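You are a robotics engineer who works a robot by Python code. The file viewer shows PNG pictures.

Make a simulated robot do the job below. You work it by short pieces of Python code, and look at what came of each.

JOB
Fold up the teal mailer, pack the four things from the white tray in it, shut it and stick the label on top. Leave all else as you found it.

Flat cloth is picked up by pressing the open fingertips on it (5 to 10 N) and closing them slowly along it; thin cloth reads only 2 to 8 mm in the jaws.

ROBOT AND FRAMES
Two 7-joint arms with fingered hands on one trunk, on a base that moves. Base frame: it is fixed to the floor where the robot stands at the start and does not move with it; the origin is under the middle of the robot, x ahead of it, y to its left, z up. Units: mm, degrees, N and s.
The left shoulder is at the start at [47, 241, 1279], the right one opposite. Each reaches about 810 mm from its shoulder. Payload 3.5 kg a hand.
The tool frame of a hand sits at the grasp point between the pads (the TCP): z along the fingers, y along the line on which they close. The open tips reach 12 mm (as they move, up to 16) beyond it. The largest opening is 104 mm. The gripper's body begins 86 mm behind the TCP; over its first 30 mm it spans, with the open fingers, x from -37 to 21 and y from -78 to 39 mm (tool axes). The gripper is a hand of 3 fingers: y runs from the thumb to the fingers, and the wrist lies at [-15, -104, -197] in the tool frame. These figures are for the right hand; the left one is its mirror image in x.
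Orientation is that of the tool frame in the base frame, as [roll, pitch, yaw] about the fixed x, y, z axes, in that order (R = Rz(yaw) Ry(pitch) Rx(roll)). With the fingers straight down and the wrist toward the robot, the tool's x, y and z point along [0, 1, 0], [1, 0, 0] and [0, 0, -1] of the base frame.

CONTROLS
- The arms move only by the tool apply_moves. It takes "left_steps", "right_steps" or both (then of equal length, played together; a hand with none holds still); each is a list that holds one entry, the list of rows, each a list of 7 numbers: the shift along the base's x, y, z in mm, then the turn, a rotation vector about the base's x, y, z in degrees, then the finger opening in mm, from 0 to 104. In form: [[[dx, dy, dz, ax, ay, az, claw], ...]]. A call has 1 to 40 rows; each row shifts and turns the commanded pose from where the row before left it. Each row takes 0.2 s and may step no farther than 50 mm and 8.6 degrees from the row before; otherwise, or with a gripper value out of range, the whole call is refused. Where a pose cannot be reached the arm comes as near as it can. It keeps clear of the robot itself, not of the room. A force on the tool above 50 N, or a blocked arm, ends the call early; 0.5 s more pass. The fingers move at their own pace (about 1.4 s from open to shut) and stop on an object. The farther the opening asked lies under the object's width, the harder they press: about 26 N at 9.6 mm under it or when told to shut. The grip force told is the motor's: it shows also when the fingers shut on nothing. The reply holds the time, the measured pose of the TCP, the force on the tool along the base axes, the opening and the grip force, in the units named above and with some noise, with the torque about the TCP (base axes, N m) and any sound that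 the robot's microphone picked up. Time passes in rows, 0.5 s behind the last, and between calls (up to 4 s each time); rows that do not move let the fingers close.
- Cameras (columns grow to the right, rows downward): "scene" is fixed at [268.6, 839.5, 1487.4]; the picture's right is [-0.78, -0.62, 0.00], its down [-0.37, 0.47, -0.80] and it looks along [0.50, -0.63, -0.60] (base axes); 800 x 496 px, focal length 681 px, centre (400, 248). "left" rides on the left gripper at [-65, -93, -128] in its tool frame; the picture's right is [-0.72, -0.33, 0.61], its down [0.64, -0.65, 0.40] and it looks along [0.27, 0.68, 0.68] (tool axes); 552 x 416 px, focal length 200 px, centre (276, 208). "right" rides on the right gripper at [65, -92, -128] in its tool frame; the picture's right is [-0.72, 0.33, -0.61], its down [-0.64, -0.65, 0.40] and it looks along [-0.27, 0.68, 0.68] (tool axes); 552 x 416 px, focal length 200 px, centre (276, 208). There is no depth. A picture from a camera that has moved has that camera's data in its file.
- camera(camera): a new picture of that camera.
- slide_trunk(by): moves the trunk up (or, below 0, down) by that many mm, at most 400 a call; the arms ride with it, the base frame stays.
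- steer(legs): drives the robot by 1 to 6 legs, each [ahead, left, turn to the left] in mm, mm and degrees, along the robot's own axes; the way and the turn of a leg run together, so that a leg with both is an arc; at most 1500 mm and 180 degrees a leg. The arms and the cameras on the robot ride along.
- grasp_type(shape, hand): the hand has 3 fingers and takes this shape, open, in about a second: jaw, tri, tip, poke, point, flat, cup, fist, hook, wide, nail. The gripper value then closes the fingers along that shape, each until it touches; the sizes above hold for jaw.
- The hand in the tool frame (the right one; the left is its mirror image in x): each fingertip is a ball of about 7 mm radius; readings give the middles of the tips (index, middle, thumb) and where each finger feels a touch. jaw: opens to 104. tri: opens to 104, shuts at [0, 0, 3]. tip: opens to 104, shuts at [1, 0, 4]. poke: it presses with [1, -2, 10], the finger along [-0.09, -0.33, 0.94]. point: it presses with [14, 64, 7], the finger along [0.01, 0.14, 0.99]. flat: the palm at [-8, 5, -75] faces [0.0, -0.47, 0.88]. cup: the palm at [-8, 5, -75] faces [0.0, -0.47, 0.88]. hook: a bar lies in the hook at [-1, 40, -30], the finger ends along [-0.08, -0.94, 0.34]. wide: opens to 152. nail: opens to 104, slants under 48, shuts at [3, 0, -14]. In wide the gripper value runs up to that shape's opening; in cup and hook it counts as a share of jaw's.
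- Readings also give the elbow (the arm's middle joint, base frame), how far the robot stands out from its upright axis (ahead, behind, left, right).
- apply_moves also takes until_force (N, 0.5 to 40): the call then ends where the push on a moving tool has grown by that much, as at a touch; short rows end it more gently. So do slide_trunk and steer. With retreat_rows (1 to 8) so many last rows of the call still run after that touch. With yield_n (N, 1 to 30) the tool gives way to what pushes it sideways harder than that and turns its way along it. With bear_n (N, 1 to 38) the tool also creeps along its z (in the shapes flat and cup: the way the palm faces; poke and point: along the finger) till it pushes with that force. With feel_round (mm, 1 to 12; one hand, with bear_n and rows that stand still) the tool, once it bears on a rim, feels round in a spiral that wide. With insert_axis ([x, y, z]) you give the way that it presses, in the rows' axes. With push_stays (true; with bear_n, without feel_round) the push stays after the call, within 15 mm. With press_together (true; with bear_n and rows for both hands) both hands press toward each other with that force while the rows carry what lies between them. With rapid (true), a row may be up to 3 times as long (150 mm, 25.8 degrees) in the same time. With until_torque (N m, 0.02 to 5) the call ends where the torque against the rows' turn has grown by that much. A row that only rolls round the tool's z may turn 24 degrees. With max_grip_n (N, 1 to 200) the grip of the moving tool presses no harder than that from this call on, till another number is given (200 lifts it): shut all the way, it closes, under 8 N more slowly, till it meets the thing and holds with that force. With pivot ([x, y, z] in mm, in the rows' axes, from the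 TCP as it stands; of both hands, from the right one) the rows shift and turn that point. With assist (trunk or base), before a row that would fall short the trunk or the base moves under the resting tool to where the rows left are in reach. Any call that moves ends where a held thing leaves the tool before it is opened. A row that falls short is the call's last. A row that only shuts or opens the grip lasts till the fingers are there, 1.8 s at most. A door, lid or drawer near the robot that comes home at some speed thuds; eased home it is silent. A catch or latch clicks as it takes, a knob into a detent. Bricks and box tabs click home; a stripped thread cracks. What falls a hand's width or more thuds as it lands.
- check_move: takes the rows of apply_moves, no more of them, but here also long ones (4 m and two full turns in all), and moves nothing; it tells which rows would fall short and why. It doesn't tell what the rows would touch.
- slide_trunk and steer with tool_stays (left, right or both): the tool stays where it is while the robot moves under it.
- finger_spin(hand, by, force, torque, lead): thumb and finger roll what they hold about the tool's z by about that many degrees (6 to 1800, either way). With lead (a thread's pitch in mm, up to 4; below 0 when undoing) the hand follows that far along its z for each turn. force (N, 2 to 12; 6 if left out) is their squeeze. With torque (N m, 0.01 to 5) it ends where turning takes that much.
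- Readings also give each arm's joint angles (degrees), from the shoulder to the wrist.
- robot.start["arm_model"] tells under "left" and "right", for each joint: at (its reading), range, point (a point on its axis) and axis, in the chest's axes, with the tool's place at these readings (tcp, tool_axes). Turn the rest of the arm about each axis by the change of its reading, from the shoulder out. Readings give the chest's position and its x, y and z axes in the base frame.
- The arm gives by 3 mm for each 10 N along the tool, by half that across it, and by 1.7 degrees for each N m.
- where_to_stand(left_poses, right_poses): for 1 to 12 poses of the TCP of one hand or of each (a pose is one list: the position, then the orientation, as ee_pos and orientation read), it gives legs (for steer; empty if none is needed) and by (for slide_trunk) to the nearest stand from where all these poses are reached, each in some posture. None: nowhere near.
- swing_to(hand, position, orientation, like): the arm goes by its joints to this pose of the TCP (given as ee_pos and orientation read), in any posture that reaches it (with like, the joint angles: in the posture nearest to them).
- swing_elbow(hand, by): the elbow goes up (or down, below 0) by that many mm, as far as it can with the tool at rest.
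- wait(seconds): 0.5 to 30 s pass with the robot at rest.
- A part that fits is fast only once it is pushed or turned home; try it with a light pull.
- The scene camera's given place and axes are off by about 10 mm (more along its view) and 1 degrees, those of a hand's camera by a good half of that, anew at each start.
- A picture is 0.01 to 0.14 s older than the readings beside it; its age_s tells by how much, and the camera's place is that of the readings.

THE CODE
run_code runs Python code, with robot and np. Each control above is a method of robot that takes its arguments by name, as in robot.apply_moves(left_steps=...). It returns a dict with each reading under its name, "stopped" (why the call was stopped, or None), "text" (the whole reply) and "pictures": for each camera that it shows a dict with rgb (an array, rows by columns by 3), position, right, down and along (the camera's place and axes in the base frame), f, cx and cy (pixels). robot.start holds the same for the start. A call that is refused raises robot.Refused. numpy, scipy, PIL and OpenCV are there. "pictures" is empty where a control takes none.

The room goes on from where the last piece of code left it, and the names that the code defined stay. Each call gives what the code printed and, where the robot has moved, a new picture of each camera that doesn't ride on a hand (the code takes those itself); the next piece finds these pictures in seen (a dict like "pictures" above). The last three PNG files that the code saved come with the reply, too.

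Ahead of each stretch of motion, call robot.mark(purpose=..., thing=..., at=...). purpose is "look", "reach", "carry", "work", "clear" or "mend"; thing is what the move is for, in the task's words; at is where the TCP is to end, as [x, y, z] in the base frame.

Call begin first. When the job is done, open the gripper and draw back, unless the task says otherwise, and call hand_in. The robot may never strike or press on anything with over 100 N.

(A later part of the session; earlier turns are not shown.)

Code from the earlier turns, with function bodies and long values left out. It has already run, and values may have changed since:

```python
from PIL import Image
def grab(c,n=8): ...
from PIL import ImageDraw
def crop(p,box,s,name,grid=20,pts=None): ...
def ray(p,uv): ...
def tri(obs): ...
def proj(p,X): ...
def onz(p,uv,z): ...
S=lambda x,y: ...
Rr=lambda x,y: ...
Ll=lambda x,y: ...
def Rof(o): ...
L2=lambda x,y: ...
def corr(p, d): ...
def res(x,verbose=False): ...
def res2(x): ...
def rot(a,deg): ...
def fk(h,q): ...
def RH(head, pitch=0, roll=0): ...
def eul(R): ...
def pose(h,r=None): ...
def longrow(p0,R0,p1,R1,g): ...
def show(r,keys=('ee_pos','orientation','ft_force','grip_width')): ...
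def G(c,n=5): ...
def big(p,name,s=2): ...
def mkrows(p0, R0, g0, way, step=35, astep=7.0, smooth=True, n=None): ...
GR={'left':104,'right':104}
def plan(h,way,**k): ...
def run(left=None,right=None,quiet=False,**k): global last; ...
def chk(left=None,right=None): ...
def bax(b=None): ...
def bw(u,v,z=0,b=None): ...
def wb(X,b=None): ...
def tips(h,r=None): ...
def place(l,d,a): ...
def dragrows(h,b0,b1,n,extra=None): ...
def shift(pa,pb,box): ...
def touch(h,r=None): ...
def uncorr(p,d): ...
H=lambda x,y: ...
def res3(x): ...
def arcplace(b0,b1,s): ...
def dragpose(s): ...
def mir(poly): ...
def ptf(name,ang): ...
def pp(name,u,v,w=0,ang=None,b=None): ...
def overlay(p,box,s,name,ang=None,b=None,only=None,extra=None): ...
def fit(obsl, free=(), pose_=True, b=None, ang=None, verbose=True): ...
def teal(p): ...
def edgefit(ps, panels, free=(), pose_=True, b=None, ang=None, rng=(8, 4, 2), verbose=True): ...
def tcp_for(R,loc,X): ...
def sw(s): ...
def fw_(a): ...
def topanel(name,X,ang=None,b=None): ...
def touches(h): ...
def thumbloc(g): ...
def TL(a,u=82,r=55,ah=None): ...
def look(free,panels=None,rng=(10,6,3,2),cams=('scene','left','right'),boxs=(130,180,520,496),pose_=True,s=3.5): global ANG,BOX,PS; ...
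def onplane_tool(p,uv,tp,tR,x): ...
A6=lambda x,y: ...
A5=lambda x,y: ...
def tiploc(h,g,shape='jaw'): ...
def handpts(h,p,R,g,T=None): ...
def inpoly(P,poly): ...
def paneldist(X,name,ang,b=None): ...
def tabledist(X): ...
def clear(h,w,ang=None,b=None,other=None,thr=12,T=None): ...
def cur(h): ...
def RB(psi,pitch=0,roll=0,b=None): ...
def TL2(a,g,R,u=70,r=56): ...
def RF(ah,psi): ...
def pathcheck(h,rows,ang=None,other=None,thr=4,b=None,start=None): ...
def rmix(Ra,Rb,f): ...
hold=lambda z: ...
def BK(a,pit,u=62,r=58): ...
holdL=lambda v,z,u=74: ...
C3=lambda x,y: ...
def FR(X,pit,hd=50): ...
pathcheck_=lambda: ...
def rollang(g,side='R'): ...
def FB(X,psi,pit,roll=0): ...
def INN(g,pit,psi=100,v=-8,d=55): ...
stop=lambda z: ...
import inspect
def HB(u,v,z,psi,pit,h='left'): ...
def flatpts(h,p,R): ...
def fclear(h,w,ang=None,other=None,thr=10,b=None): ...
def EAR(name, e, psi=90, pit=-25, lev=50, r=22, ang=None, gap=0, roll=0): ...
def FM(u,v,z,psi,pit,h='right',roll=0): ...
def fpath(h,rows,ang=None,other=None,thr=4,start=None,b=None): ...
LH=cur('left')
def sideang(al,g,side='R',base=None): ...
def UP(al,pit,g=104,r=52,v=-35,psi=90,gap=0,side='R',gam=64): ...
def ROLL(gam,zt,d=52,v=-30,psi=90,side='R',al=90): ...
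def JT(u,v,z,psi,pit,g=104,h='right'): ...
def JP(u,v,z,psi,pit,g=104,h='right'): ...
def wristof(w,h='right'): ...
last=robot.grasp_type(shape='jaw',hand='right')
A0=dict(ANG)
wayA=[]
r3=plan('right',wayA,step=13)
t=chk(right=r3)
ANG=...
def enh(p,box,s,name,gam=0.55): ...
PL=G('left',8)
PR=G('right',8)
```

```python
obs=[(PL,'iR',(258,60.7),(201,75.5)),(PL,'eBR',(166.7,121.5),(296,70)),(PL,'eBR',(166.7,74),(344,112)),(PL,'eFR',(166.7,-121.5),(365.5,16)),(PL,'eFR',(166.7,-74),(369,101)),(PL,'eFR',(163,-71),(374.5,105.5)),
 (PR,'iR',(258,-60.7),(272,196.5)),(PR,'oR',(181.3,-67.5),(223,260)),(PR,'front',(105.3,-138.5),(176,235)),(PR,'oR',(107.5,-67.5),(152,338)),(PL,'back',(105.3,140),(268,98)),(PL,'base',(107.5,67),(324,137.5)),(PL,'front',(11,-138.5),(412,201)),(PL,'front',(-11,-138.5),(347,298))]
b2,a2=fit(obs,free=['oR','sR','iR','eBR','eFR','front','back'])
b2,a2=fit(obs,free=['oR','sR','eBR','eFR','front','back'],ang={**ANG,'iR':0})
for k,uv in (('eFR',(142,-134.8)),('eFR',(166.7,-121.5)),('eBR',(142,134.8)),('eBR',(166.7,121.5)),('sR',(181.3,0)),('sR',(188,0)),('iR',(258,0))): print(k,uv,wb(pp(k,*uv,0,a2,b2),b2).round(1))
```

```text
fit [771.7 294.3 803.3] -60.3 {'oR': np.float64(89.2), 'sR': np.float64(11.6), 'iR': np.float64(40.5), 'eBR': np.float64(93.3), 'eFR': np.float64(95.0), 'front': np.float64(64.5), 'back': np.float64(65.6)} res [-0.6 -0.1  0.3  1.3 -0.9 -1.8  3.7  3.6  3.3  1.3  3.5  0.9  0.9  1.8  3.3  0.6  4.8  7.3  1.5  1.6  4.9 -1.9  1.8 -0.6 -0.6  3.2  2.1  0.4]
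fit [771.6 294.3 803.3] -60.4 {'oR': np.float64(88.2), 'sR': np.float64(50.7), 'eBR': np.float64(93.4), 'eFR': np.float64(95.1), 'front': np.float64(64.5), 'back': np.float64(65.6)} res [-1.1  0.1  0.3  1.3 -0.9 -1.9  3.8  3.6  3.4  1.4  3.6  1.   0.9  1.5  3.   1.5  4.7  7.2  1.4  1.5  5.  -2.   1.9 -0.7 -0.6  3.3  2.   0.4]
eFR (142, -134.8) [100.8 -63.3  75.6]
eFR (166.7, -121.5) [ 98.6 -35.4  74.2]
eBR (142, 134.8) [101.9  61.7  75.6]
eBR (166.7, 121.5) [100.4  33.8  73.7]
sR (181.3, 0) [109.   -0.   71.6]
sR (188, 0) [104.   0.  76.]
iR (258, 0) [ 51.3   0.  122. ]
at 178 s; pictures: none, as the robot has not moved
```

```python
BOX={'c':np.array([771.0,294.6,803.3]),'a':-60.1};ANG.update(front=64.5,back=66,oR=88.5,sR=35,iR=17,eBR=93,eFR=95);eu,ev=bax()
def sideang(al,g,side='R',base=None):
    a=dict(base or A0);a['o'+side]=al;a['s'+side]=min(0.62*g,90) ;a['i'+side]=g-a['s'+side]
    for e in ('eB','eF'): a[e+side]=float(np.interp(al,[50,88],[a[e+side],91]))
    return a
A0={**ANG}
T0=wb(tips('right')[2]);print(T0)
pre=[JT(116.5,-31,51,90,51,96),JT(116,-31,51,90,55,82)]
wayR=[]
for gam,zt in ((54,52),(70,52),(88,51),(106,49),(125,45)):
    w,a,pit=ROLL(gam,zt,d=53,v=-31);wayR.append(w);print(gam,round(pit),round(w[2]),wb(w[0]).round(),[wb(w[0]+w[1]@t).round() for t in tiploc('right',w[2])[1:]],clear('right',w,a,thr=8,other=LH))
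for w in pre: print(clear('right',w,ANG,thr=12))
r4=plan('right',pre+wayR,step=8,astep=4.5);print(len(r4),[round(r[6],1) for r in r4]);t=chk(right=r4)
```

```text
[118.76377059 -32.27382686  50.65215818]
54 54 69 [ 93. -31.  85.] [array([ 65., -20., 116.]), array([116., -31.,  51.])] eFR/thumb:3 oR/thumb:0 iR/index:0+middle:-0
70 42 67 [ 88. -31.  79.] [array([ 56., -20., 103.]), array([116., -31.,  51.])] eFR/thumb:3 oR/thumb:0 iR/index:0+middle:-0
88 30 63 [ 84. -31.  71.] [array([ 49., -20.,  86.]), array([116., -31.,  50.])] eFR/thumb:3 oR/thumb:0 iR/index:0+middle:-0
106 18 58 [ 83. -31.  61.] [array([ 48., -20.,  68.]), array([116., -31.,  48.])] eFR/thumb:3 oR/thumb:0 sR/thumb:8 iR/index:0+middle:-0
125 7 50 [ 85. -31.  50.] [array([ 53., -20.,  50.]), array([116., -31.,  44.])] eFR/thumb:3 oR/thumb:0 sR/thumb:6 iR/index:0+middle:-0
eFR/thumb:8 oR/thumb:-1 sR/thumb:10 iR/index:3+middle:5
eFR/thumb:7 oR/thumb:-1 iR/index:2+middle:1
14 [99.7, 94.0, 79.2, 68.8, 67.8, 66.8, 65.5, 64.1, 62.7, 60.7, 58.8, 56.3, 53.3, 50.3]
every row is in reach
right fingertips at the last pose, as now bent (base frame): [[729.0, 313.0, 859.0], [739.0, 299.0, 858.0], [631.0, 250.0, 846.0]]
at 178 s; pictures: scene
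```

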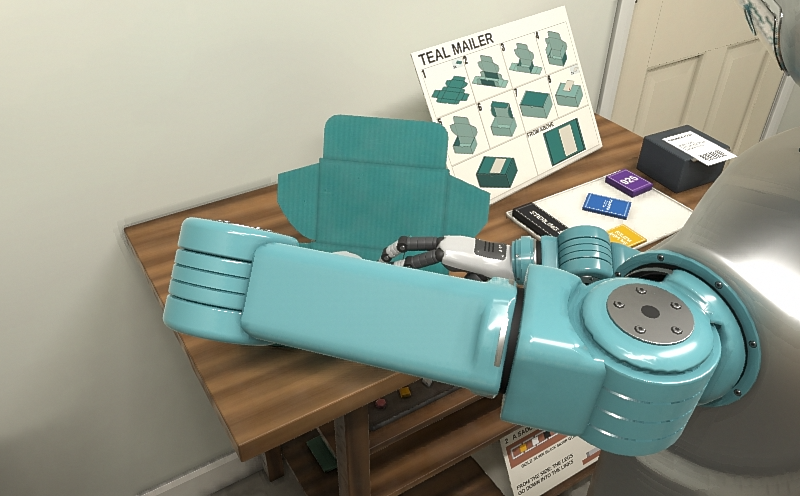

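```python
def quant(rows,g0,th=3.2):
    g=g0;out=[]
    for i,r in enumerate(rows):
        if abs(r[6]-g)>=th: g=r[6]
        out.append(list(r[:6])+[float(g)])
    return out
r4=quant(r4,104);r4=r4[:4]+[[0]*6+[r4[3][6]]]+r4[4:];print([round(r[6],1) for r in r4])
robot.mark(purpose='work',thing='right inner wall of the mailer',at=[float(x) for x in wayR[-1][0]])
run(right=r4)
print([wb(x).round() for x in tips('right')],touch('right'),last['right_grip_force'])
ANG=sideang(89,122)
look(None)
PL=G('left',8);PR=G('right',8)
enh(PL,(180,0,500,210),4.5,'l.png');enh(PR,(120,120,420,416),3.6,'r.png')
```

```text
[99.7, 94.0, 79.2, 68.8, 68.8, 68.8, 68.8, 65.5, 65.5, 65.5, 60.7, 60.7, 56.3, 56.3, 50.3]
t 180.8 stopped stopped in row 10 (right hand): the held thing left the tool; the commanded pose is now the measured one
  left [[797.3, 294.4, 812.0], [165.1, 0.2, 6.1], [-2.3, 0.1, 20.7], 0.1]
  right [[679.0, 278.3, 884.2], [139.3, -0.3, 120.1], [-1.2, -0.3, 2.8], 87.6]
   ["right joints allow a turn about the tool's z of: [20.0, -320.0]", 'stopped in row 10 (right hand): the held thing left the tool; the commanded pose is now the measured one']
[array([ 50., -38., 108.]), array([ 47., -20., 110.]), array([120., -32.,  48.])] [[6.6, 46.3, 10.0], [-7.1, 51.3, 11.8], [-0.4, -41.5, 8.3]] 4.4
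at 181 s; pictures: scene, a.png, l.png, r.png
```

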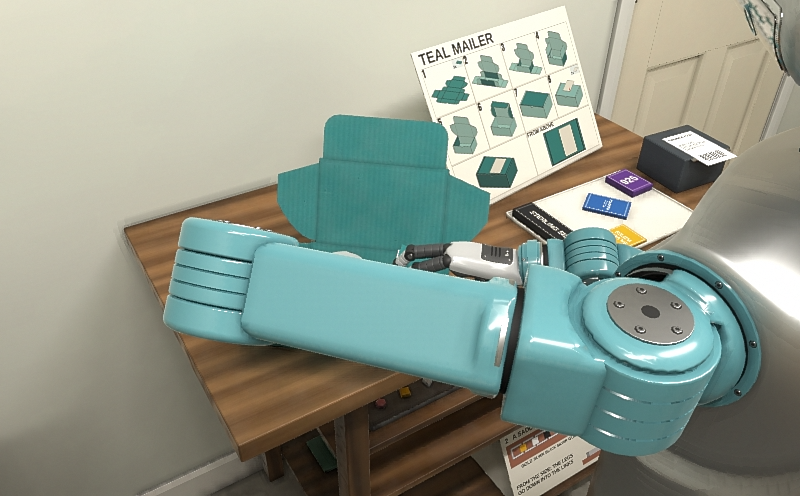

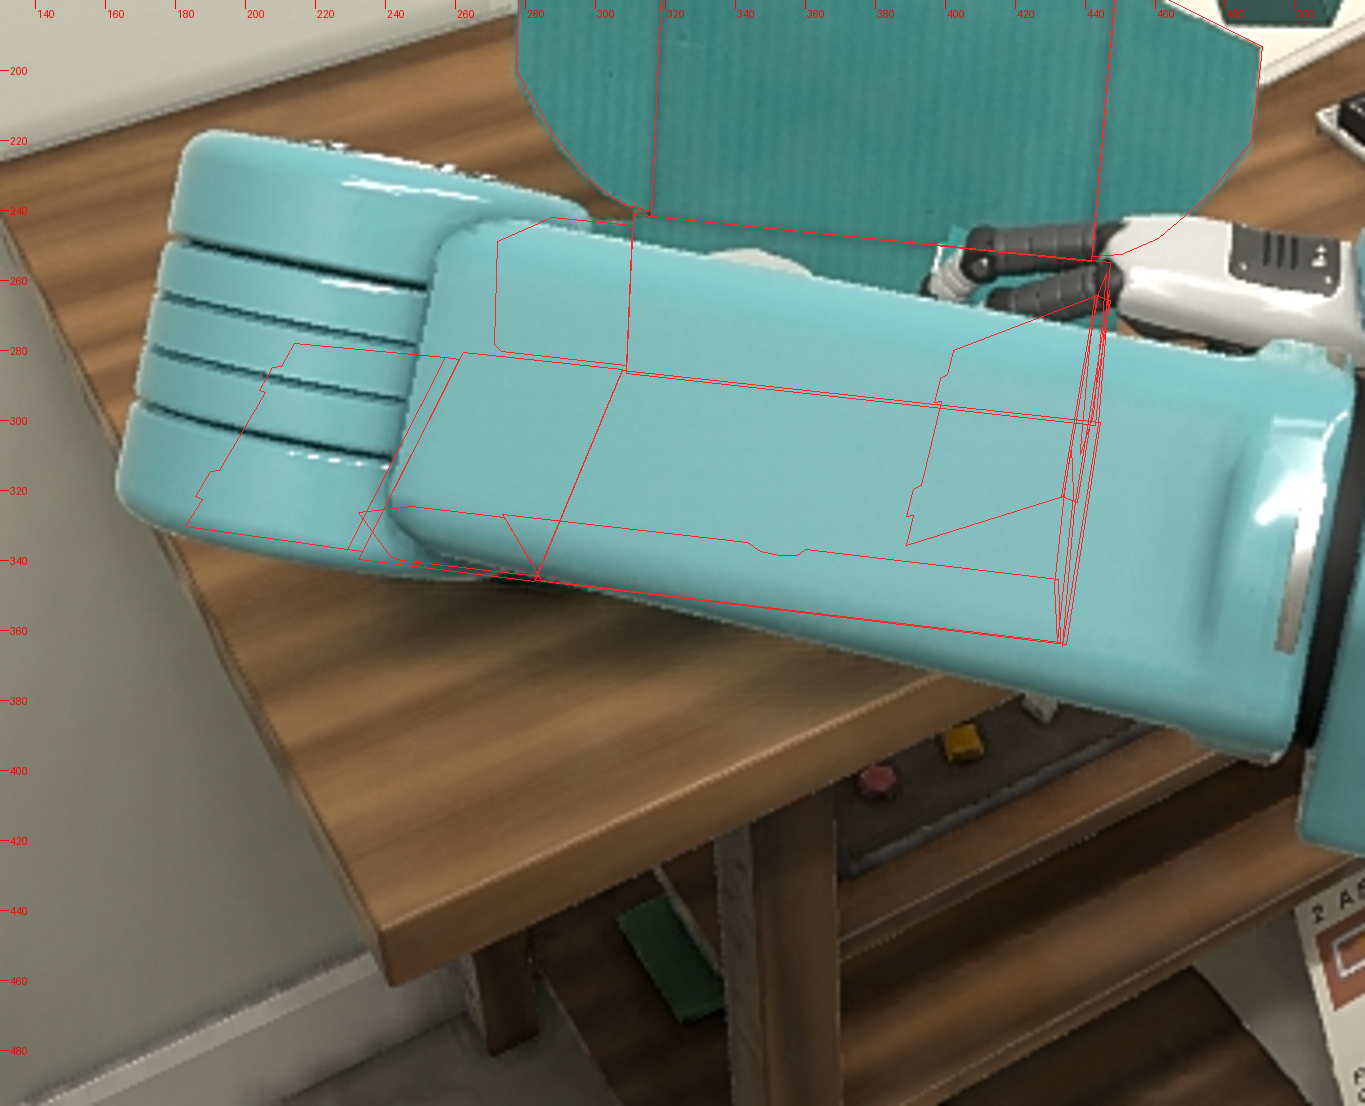

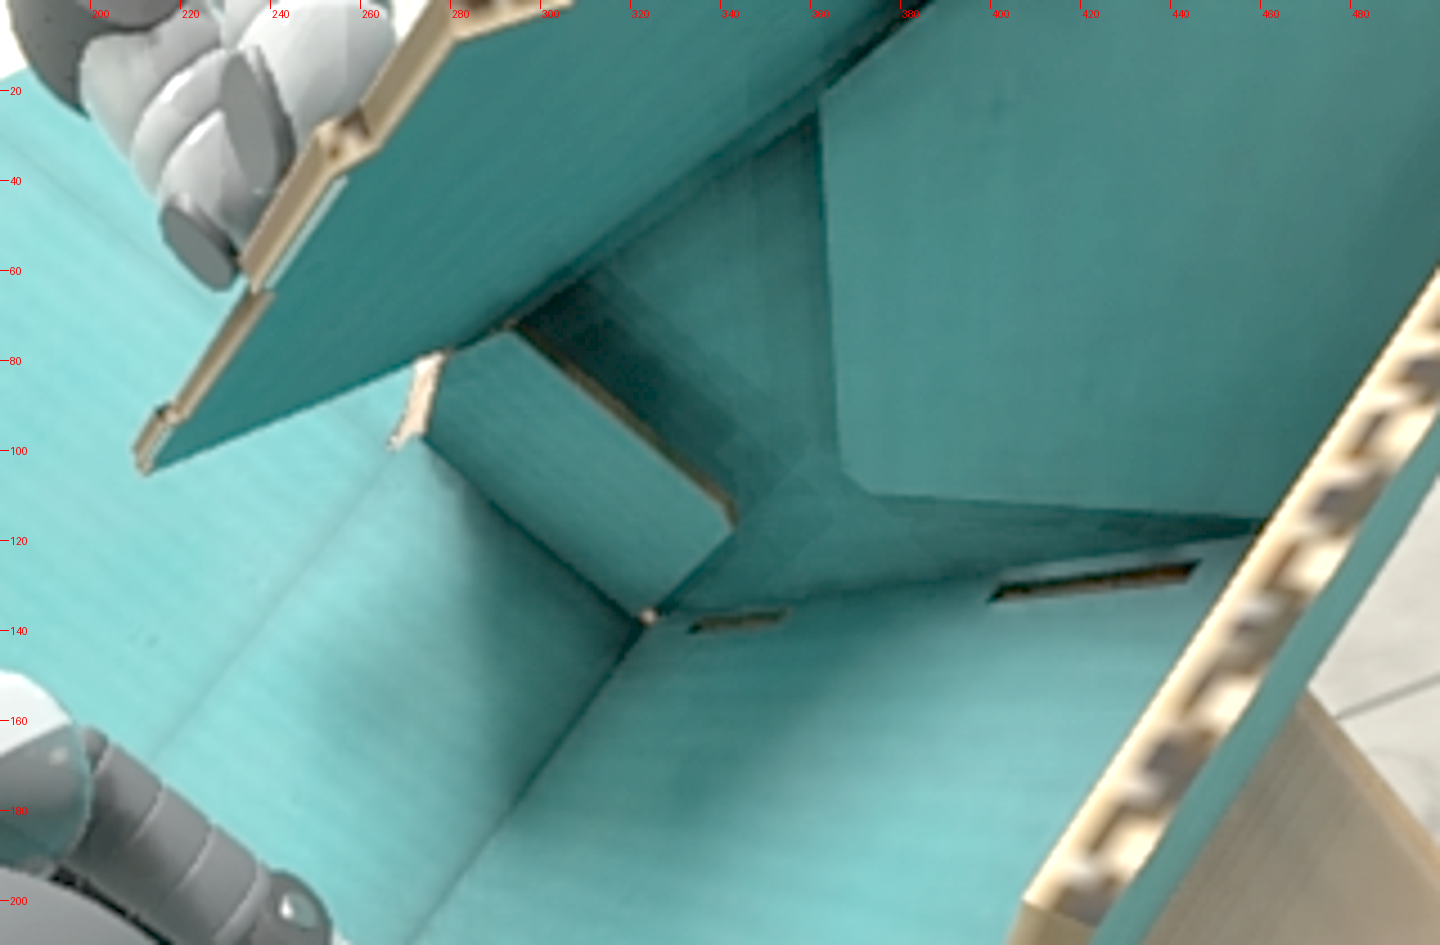

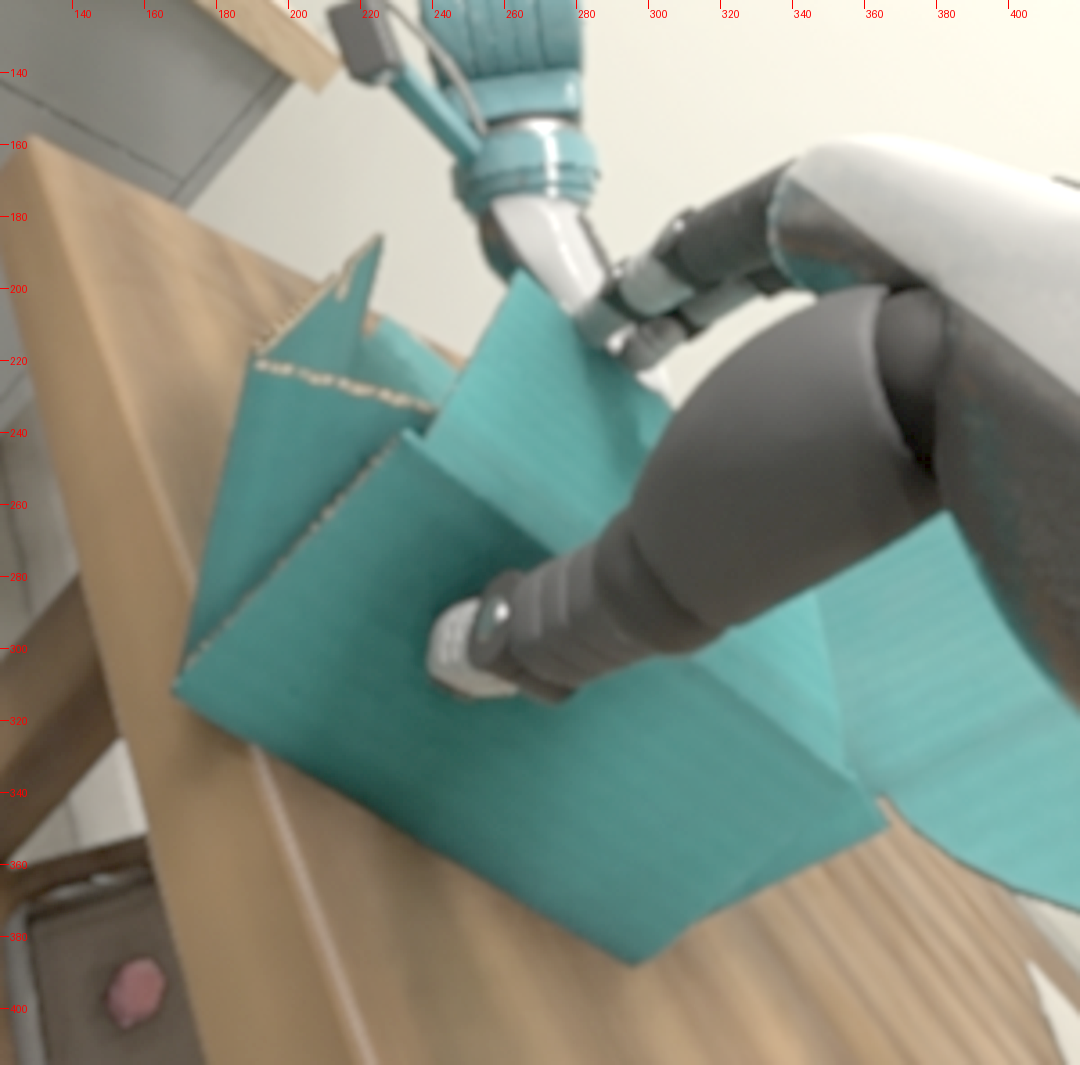

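```python
GR['right']=65.5
print(last['text'])
print([wb(x).round(1) for x in tips('right')],[None if x is None else wb(x).round(1) for x in touches('right')],wb(pose('right')[0]).round(1))
obs=[(PL,'iR',(258,60.7),(212,104.5)),(PL,'eBR',(166.7,121.5),(293,73.5)),(PL,'eBR',(166.7,74),(343,117)),(PL,'eFR',(166.7,-121.5),(362,21)),(PL,'eFR',(166.7,-74),(367,104)),(PL,'eFR',(163,-71),(373.5,109.5)),
 (PR,'iR',(258,-60.7),(264,195)),(PR,'oR',(181.3,-67.5),(232,239)),(PR,'front',(105.3,-138.5),(190,216)),(PR,'oR',(107.5,-67.5),(169,310)),(PR,'oR',(107.5,67.5),(296,387)),(PL,'back',(105.3,140),(268,98)),(PL,'base',(107.5,67),(324,137.5)),(PL,'front',(11,-138.5),(409,200))]
b2,a2=fit(obs,free=['oR','sR','iR','eBR','eFR','front','back'])
for k,uv in (('eFR',(142,-134.8)),('eFR',(166.7,-121.5)),('eBR',(142,134.8)),('eBR',(166.7,121.5)),('sR',(181.3,0)),('sR',(188,0)),('iR',(258,0))): print(k,uv,wb(pp(k,*uv,0,a2,b2),b2).round(1))
```

```text
time_s: 180.8
left_ee_pos: [797.3, 294.4, 812.0]
left_orientation: [165.1, 0.2, 6.1]
left_ft_force: [-2.3, 0.1, 20.7]
left_still pressing with: 22
left_ft_torque: [0.0, 0.0, -0.03]
left_grip_width: 0.1
left_grip_force: 20.2
left_shape: jaw
left_fingertips: [[-6.9, -2.0, 2.3], [10.2, 1.7, 1.9], [1.3, 6.0, -1.3]]
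left_joint angles: [103.9, 38.6, -131.8, 81.6, 0.8, 25.8, 79.3]
left_elbow: [637.9, 598.3, 1143.9]
right_ee_pos: [679.0, 278.3, 884.2]
right_orientation: [139.3, -0.3, 120.1]
right_ft_force: [-1.2, -0.3, 2.8]
right_ft_torque: [0.08, -0.03, -0.01]
right_grip_width: 87.6
right_grip_force: 4.4
right_shape: jaw
right_fingertips: [[6.1, 46.6, 4.2], [-11.8, 50.0, 4.4], [0.4, -46.3, 4.2]]
right_touch: [[6.6, 46.3, 10.0], [-7.1, 51.3, 11.8], [-0.4, -41.5, 8.3]]
right_joint angles: [24.7, 9.9, -53.7, 118.3, -7.2, -44.1, 24.8]
right_elbow: [330.9, -30.1, 862.3]
right joints allow a turn about the tool's z of: [20.0, -320.0]
trunk travel left (down, up): [-244.0, 510.0]
robot x, y, heading: [218.0, 272.3, -12.9]
stands out: [587.0, 240.0, 489.0, 341.0]
chest position: [279.6, 260.9, 1151.0]
chest axes: [[0.9601, -0.2184, -0.1745], [0.2219, 0.9751, 0.0003], [0.17, -0.039, 0.9847]]
stopped in row 10 (right hand): the held thing left the tool; the commanded pose is now the measured one
[array([ 49.8, -37.8, 108.1]), array([ 47.1, -19.9, 110.1]), array([120.2, -32.2,  47.5])] [array([ 46.3, -38.4, 103.5]), array([ 41.3, -24.7, 105.4]), array([113.9, -31.4,  47.5])] [ 87.9 -31.7  80.9]
fit [772.2 295.3 803.3] -59.8 {'oR': np.float64(91.0), 'sR': np.float64(-16.2), 'iR': np.float64(82.8), 'eBR': np.float64(95.9), 'eFR': np.float64(96.4), 'front': np.float64(65.0), 'back': np.float64(66.6)} res [-1.  -0.3  1.5  2.  -1.8 -2.3  3.9  3.5  3.4  1.7  2.7  0.1  0.6  2.4  3.1  0.3  4.6  7.5  0.5  2.1  1.  -0.   4.1 -1.2  0.9  0.4  1.3  3.1]
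eFR (142, -134.8) [100.  -62.7  75.5]
eFR (166.7, -121.5) [ 97.2 -34.8  73.8]
eBR (142, 134.8) [100.3  60.5  75.4]
eBR (166.7, 121.5) [97.8 32.7 73. ]
sR (181.3, 0) [105.   -0.   72.9]
sR (188, 0) [106.7   0.   79.3]
iR (258, 0) [ 42.7  -0.  104.5]
at 181 s; pictures: none, as the robot has not moved
```

```python
pre=[JT(117,-31,50,90,59,66)]
ra=plan('right',pre,astep=6.5);ra=[r[:6]+[66.] for r in ra]+[[0]*6+[66.]]*2
robot.mark(purpose='mend',thing='right inner wall of the mailer',at=[float(x) for x in pre[0][0]])
run(right=ra)
print([wb(x).round(1) for x in tips('right')],touch('right'),last['right_grip_force'])
PL=G('left',4);PR=G('right',4)
enh(PL,(140,0,500,210),3.5,'l.png');enh(PR,(120,120,420,416),3.,'r.png')
```

```text
t 182.1 stopped stopped in row 4 (right hand): the held thing left the tool; the commanded pose is now the measured one
  left [[797.4, 294.4, 812.0], [165.1, 0.2, 6.1], [-2.1, 1.1, 21.5], 0.1]
  right [[671.8, 272.3, 886.0], [125.2, -0.4, 120.1], [-2.3, -1.1, -1.7], 76.0]
   ["right joints allow a turn about the tool's z of: [10.0, -160.0]", 'stopped in row 4 (right hand): the held thing left the tool; the commanded pose is now the measured one']
[array([ 70.5, -36.7, 114. ]), array([ 68.3, -18.6, 117.4]), array([119.2, -31.6,  43.5])] [None, None, [0.9, -39.5, 9.2]] 5.0
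at 183 s; pictures: scene, l.png, r.png
```

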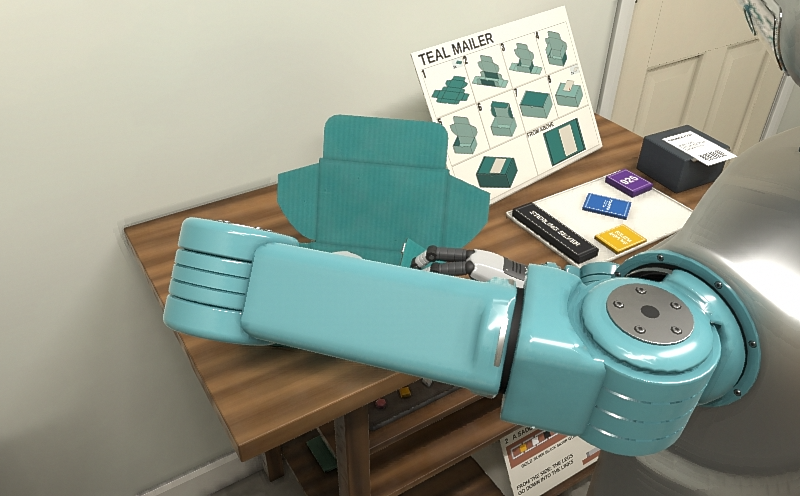

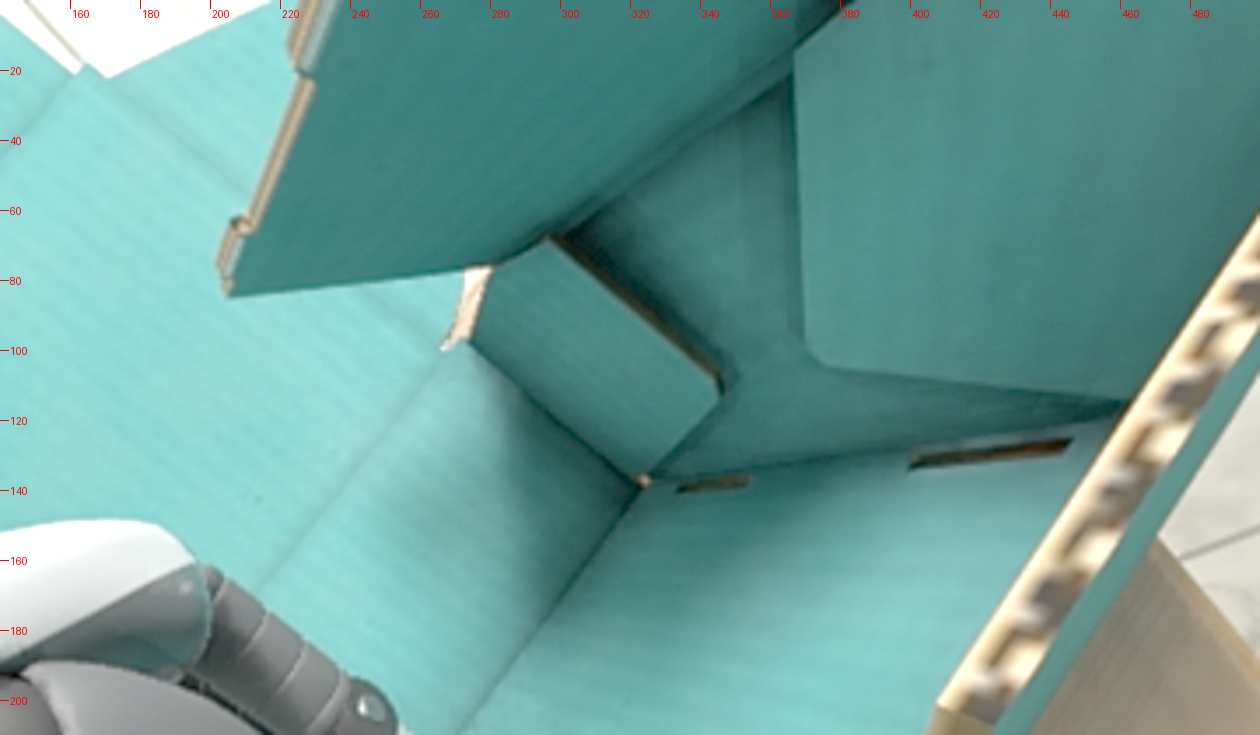

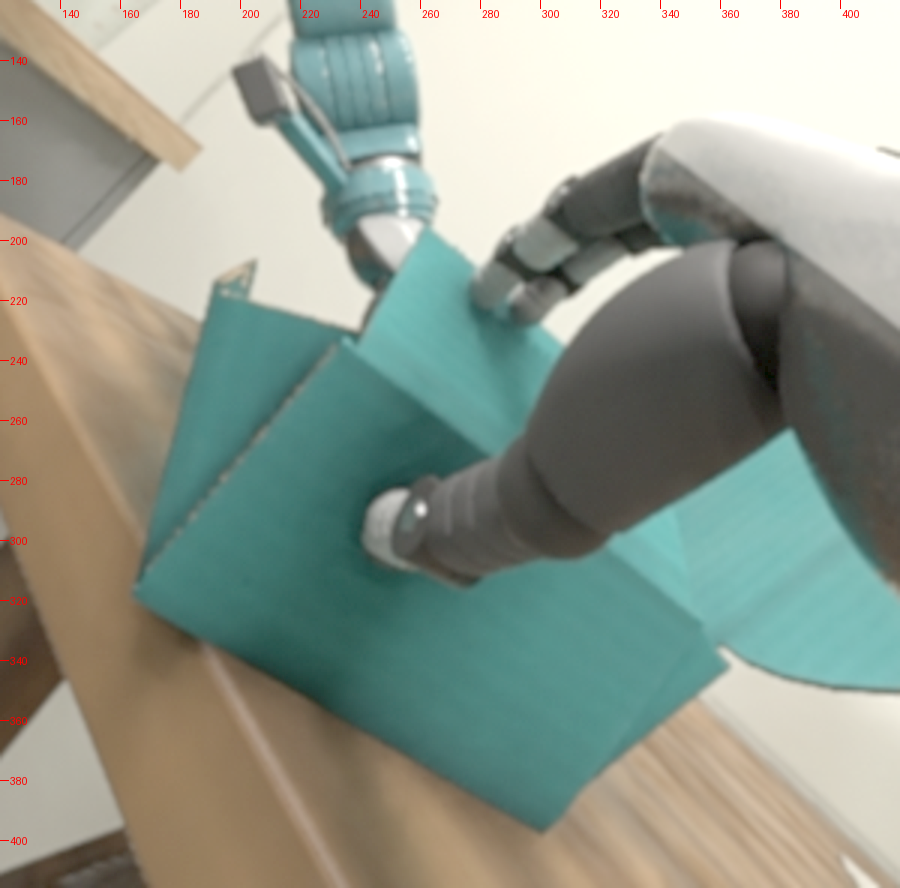

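```python
GR['right']=66.
print(last['right_fingertips'])
wayR=[]
for gam,zt in ((64,48),(78,48),(92,48),(106,47),(122,45)):
    w,a,pit=ROLL(gam,zt,d=49,v=-30);wayR.append(w);print(gam,round(pit),round(w[2]),wb(w[0]).round())
r4=quant(plan('right',wayR,step=8,astep=4.5),66.);print(len(r4),[round(r[6],1) for r in r4])
robot.mark(purpose='work',thing='right inner wall of the mailer',at=[float(x) for x in wayR[-1][0]])
run(right=r4)
print([wb(x).round(1) for x in tips('right')],touch('right'),last['right_grip_force'],last['right_fingertips'])
PL=G('left',4);PR=G('right',4)
enh(PL,(140,0,500,260),3.5,'l.png');enh(PR,(120,100,420,416),3.,'r.png')
```

```text
[[6.7, 40.9, 3.7], [-11.4, 45.0, 3.5], [1.3, -44.8, 4.6]]
64 50 67 [ 92. -30.  79.]
78 40 64 [ 88. -30.  73.]
92 31 60 [ 86. -30.  67.]
106 22 55 [ 85. -30.  61.]
122 12 49 [ 86. -30.  53.]
10 [66.0, 66.0, 66.0, 62.6, 62.6, 58.8, 58.8, 54.3, 54.3, 48.7]
t 184.9 stopped stopped in row 9 (right hand): the held thing left the tool; the commanded pose is now the measured one
  left [[797.2, 294.1, 812.0], [165.0, 0.3, 6.1], [-2.3, 0.1, 21.5], 0.1]
  right [[683.7, 279.8, 873.7], [154.5, 0.2, 120.2], [0.0, 0.0, 5.1], 54.9]
   ["right joints allow a turn about the tool's z of: [20.0, -240.0]", 'stopped in row 9 (right hand): the held thing left the tool; the commanded pose is now the measured one']
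[array([ 50.1, -36.7,  81.6]), array([ 48.6, -19.5,  82.2]), array([113.3, -30.7,  52.8])] [[5.7, 31.6, 10.2], [-9.6, 34.6, 11.8], None] 0.0 [[5.8, 34.6, 4.1], [-11.4, 36.1, 4.2], [0.2, -34.9, 2.9]]
at 185 s; pictures: scene, l.png, r.png
```

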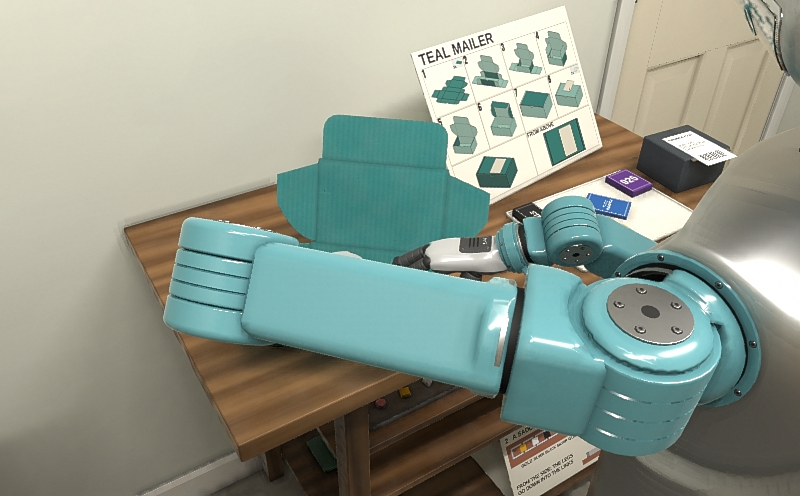

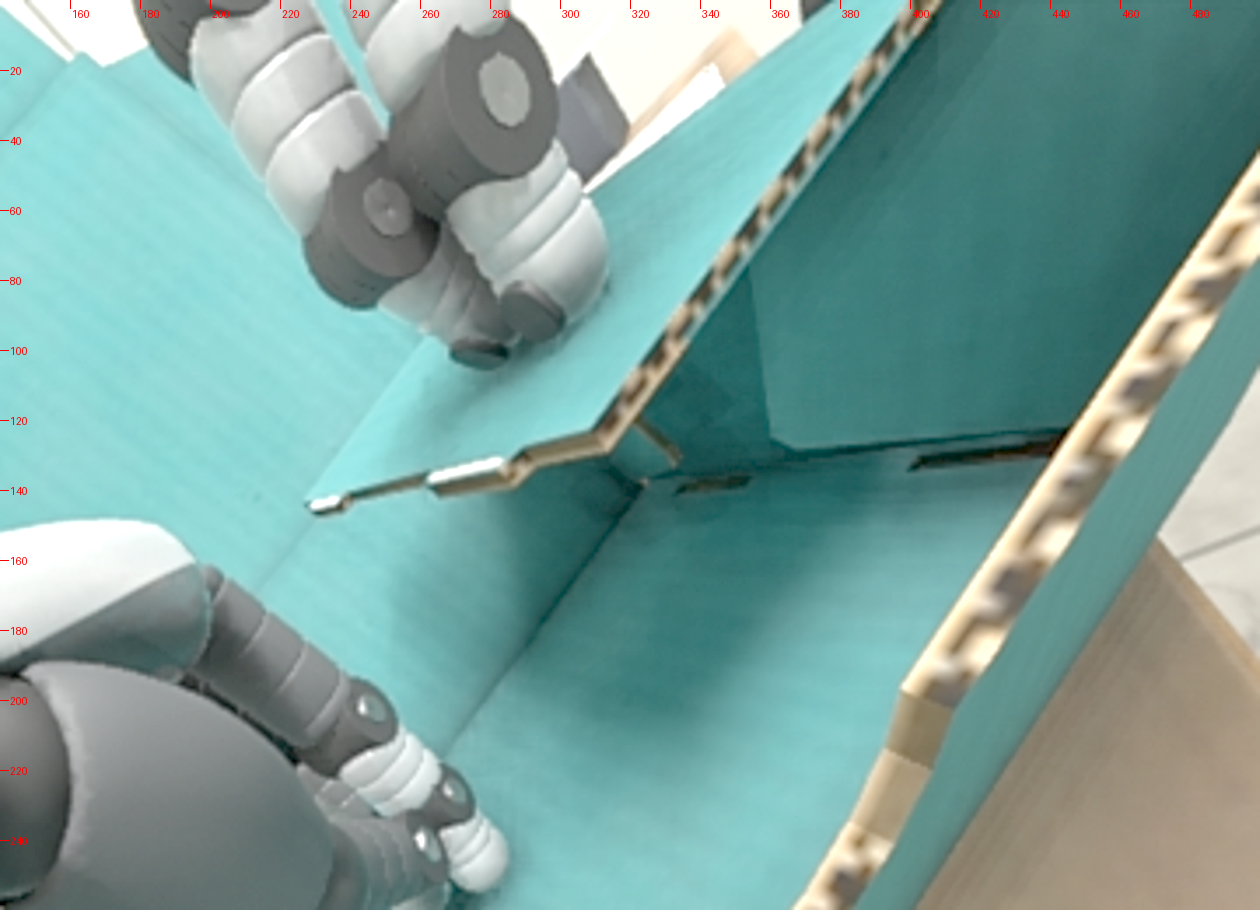

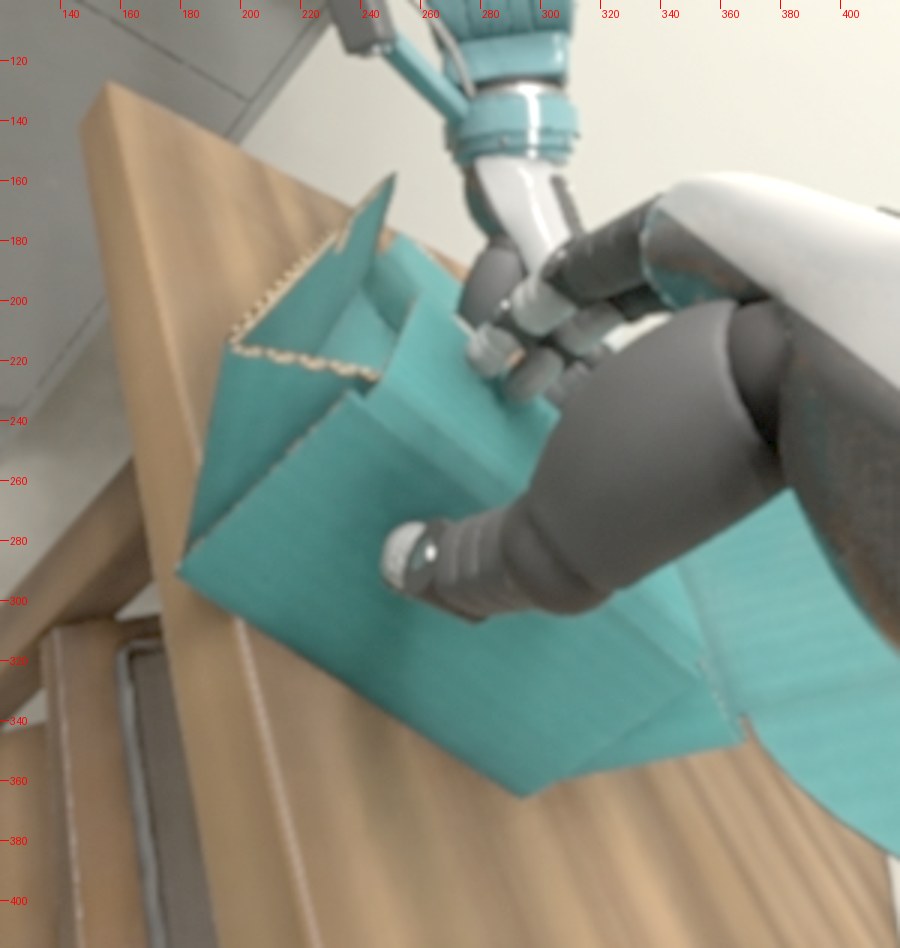

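```python
GR['right']=54.3
obs=[(PL,'iR',(258,60.7),(229,146)),(PL,'iR',(258,-60.7),(315,128)),(PL,'eBR',(166.7,74),(333,131)),(PL,'eFR',(166.7,-74),(360,124)),(PL,'eFR',(163,-71),(366,128)),
 (PR,'iR',(258,-60.7),(258.5,200)),(PR,'oR',(181.3,-67.5),(237,230)),(PR,'front',(105.3,-138.5),(197,212)),(PR,'oR',(107.5,-67.5),(180,290)),(PR,'oR',(107.5,67.5),(295,365)),(PL,'base',(107.5,67),(324,137.5)),(PL,'front',(11,-138.5),(404,199)),(PL,'lid',(97.3,267),(164,17)),(PR,'eBR',(105.3,134.8),(368,346))]
b2,a2=fit(obs,free=['oR','sR','iR','eBR','eFR','front','back'],ang={**ANG,'sR':50,'iR':35,'oR':96})
for k,uv in (('eFR',(142,-134.8)),('eFR',(166.7,-121.5)),('eBR',(142,134.8)),('eBR',(166.7,121.5)),('sR',(181.3,0)),('sR',(188,0)),('iR',(258,0))): print(k,uv,wb(pp(k,*uv,0,a2,b2),b2).round(1))
overlay(PR,(120,100,420,416),3,'r.png',ang=a2,b=b2);overlay(PL,(140,0,500,260),3.5,'l.png',ang=a2,b=b2)
```

```text
fit [772.3 294.6 803.3] -59.9 {'oR': np.float64(97.5), 'sR': np.float64(2.3), 'iR': np.float64(82.8), 'eBR': np.float64(108.4), 'eFR': np.float64(111.5), 'front': np.float64(65.6), 'back': np.float64(67.9)} res [-0.1  0.5  0.4  0.  -1.5 -1.2  3.4  1.2  3.8  0.   1.6 -0.1  3.3  0.9  2.5  6.7  1.2  1.   0.6 -0.4  0.8  0.6  0.5  2.6  0.9 -1.  -4.7  1.9]
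eFR (142, -134.8) [ 90.7 -64.3  74.4]
eFR (166.7, -121.5) [ 81.7 -37.9  71.8]
eBR (142, 134.8) [92.5 60.7 74.5]
eBR (166.7, 121.5) [84.7 33.9 71. ]
sR (181.3, 0) [96.6  0.  71.7]
sR (188, 0) [95.5 -0.  78.3]
iR (258, 0) [26.9  0.  74.1]
at 185 s; pictures: r.png, l.png
```

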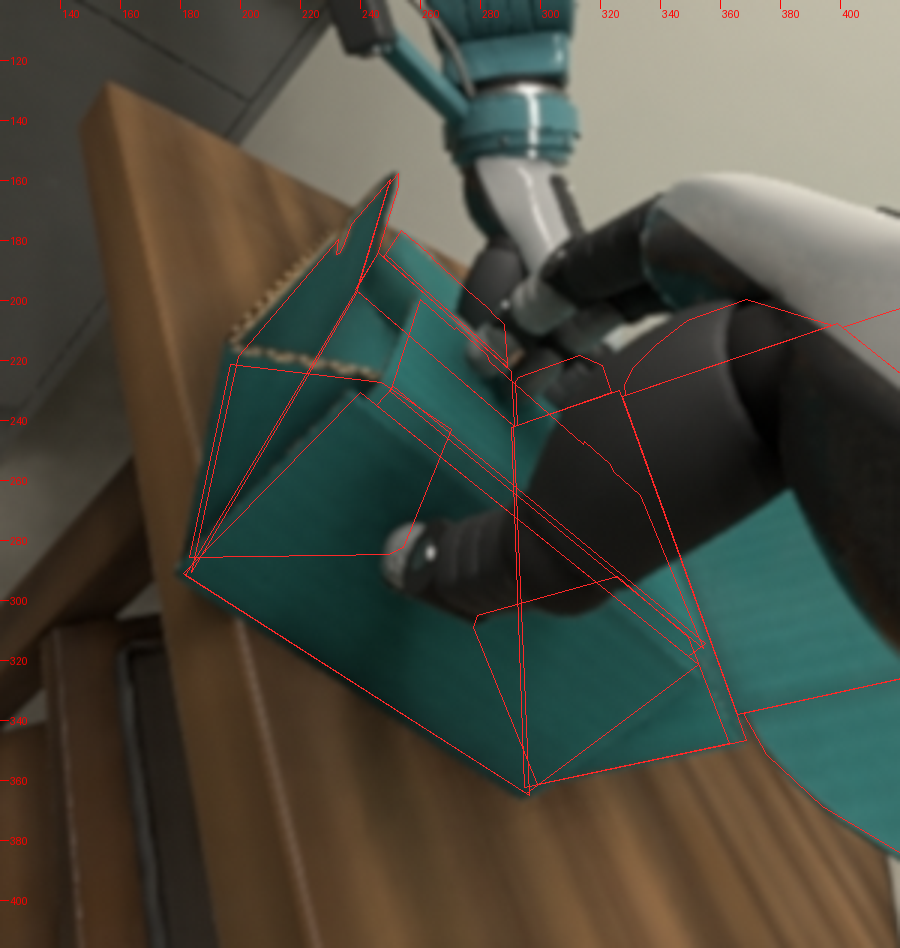

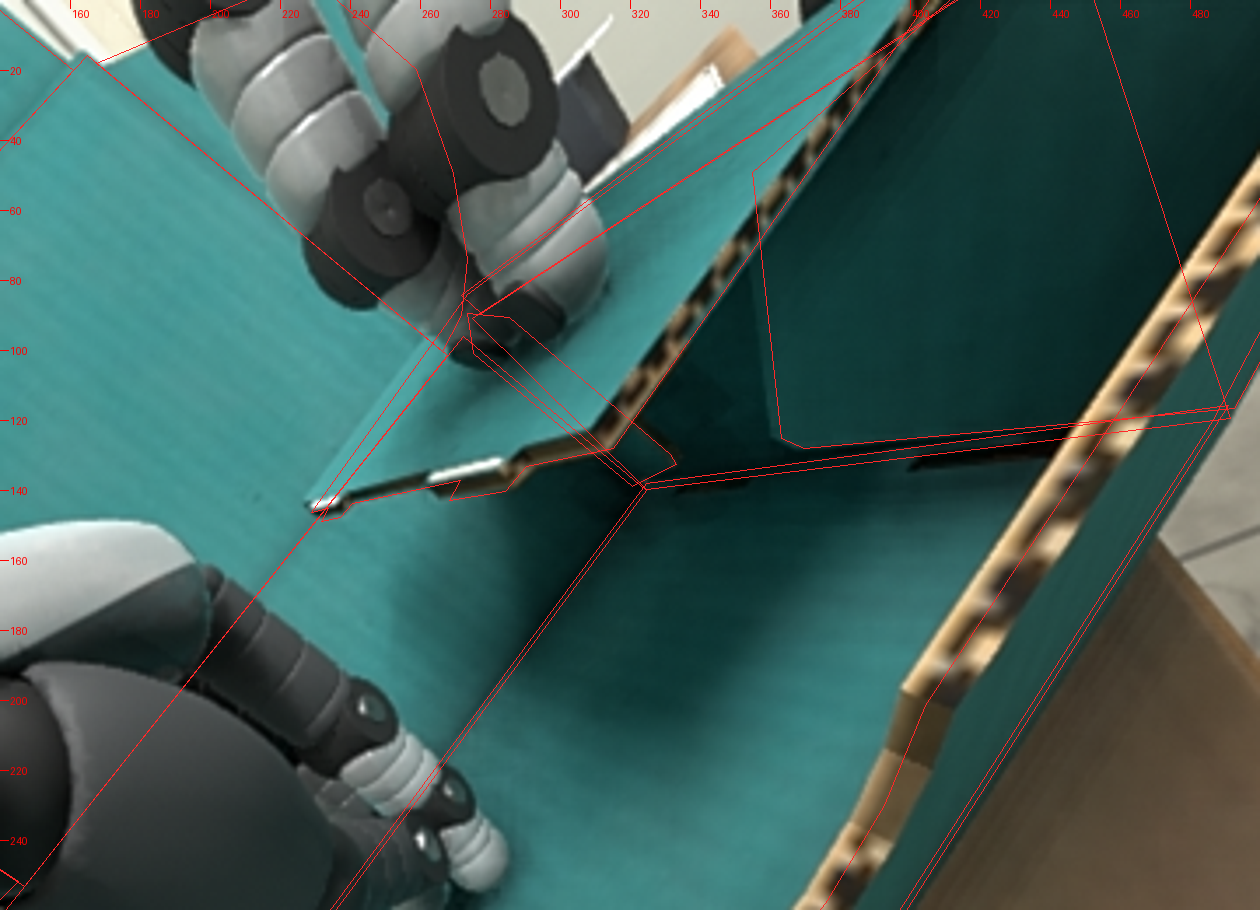

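```python
BOX={'c':np.array([771.6,294.7,803.3]),'a':-60.0};eu,ev=bax();ANG.update(a2);ANG.update(sR=45,iR=40)
wayR=[]
for gam,zt in ((102,50),(113,48),(125,45)):
    w,a,pit=ROLL(gam,zt,d=50,v=-30);wayR.append(w);print(gam,round(pit),round(w[2]),wb(w[0]).round(),[wb(w[0]+w[1]@t).round() for t in tiploc('right',w[2])[1:]])
r4=quant(plan('right',wayR,step=6,astep=3.5),54.3);print(len(r4),[round(r[6],1) for r in r4])
robot.mark(purpose='work',thing='right inner wall of the mailer',at=[float(x) for x in wayR[-1][0]])
run(right=r4)
def st(h='right'):
    print([wb(x).round(1) for x in tips(h)],touch(h),'grip',last[h+'_grip_force'],last[h+'_fingertips'],'F',np.round([np.dot(last[h+'_ft_force'],eu),np.dot(last[h+'_ft_force'],ev),last[h+'_ft_force'][2]],1))
st()
PL=G('left',4);PR=G('right',4)
enh(PL,(140,0,500,260),3.5,'l.png');enh(PR,(120,100,420,416),3.,'r.png')
```

```text
102 22 56 [ 84. -30.  64.] [array([ 51., -19.,  73.]), array([116., -30.,  49.])]
113 16 53 [ 85. -30.  58.] [array([ 52., -19.,  62.]), array([116., -30.,  47.])]
125 9 48 [ 86. -30.  51.] [array([ 55., -19.,  52.]), array([116., -30.,  44.])]
5 [54.3, 54.3, 54.3, 50.6, 50.6]
t 186.4 stopped None
  left [[797.1, 294.0, 812.0], [165.1, 0.1, 6.1], [-0.1, 2.1, 21.1], 0.1]
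  right [[681.9, 280.1, 875.8], [167.2, -0.1, 120.2], [-1.0, -2.4, 34.6], 51.8]
   ["right joints allow a turn about the tool's z of: [30.0, -140.0]"]
[array([ 49.1, -38.9,  76.6]), array([ 48.2, -21.3,  77.9]), array([114. , -32.5,  63.4])] [[8.7, 36.6, 11.8], [-11.1, 36.1, 10.4], None] grip 0.0 [[6.6, 35.9, 4.0], [-11.0, 37.0, 2.9], [0.4, -30.3, 2.4]] F [ 2.1  1.6 34.6]
at 186 s; pictures: scene, l.png, r.png
```

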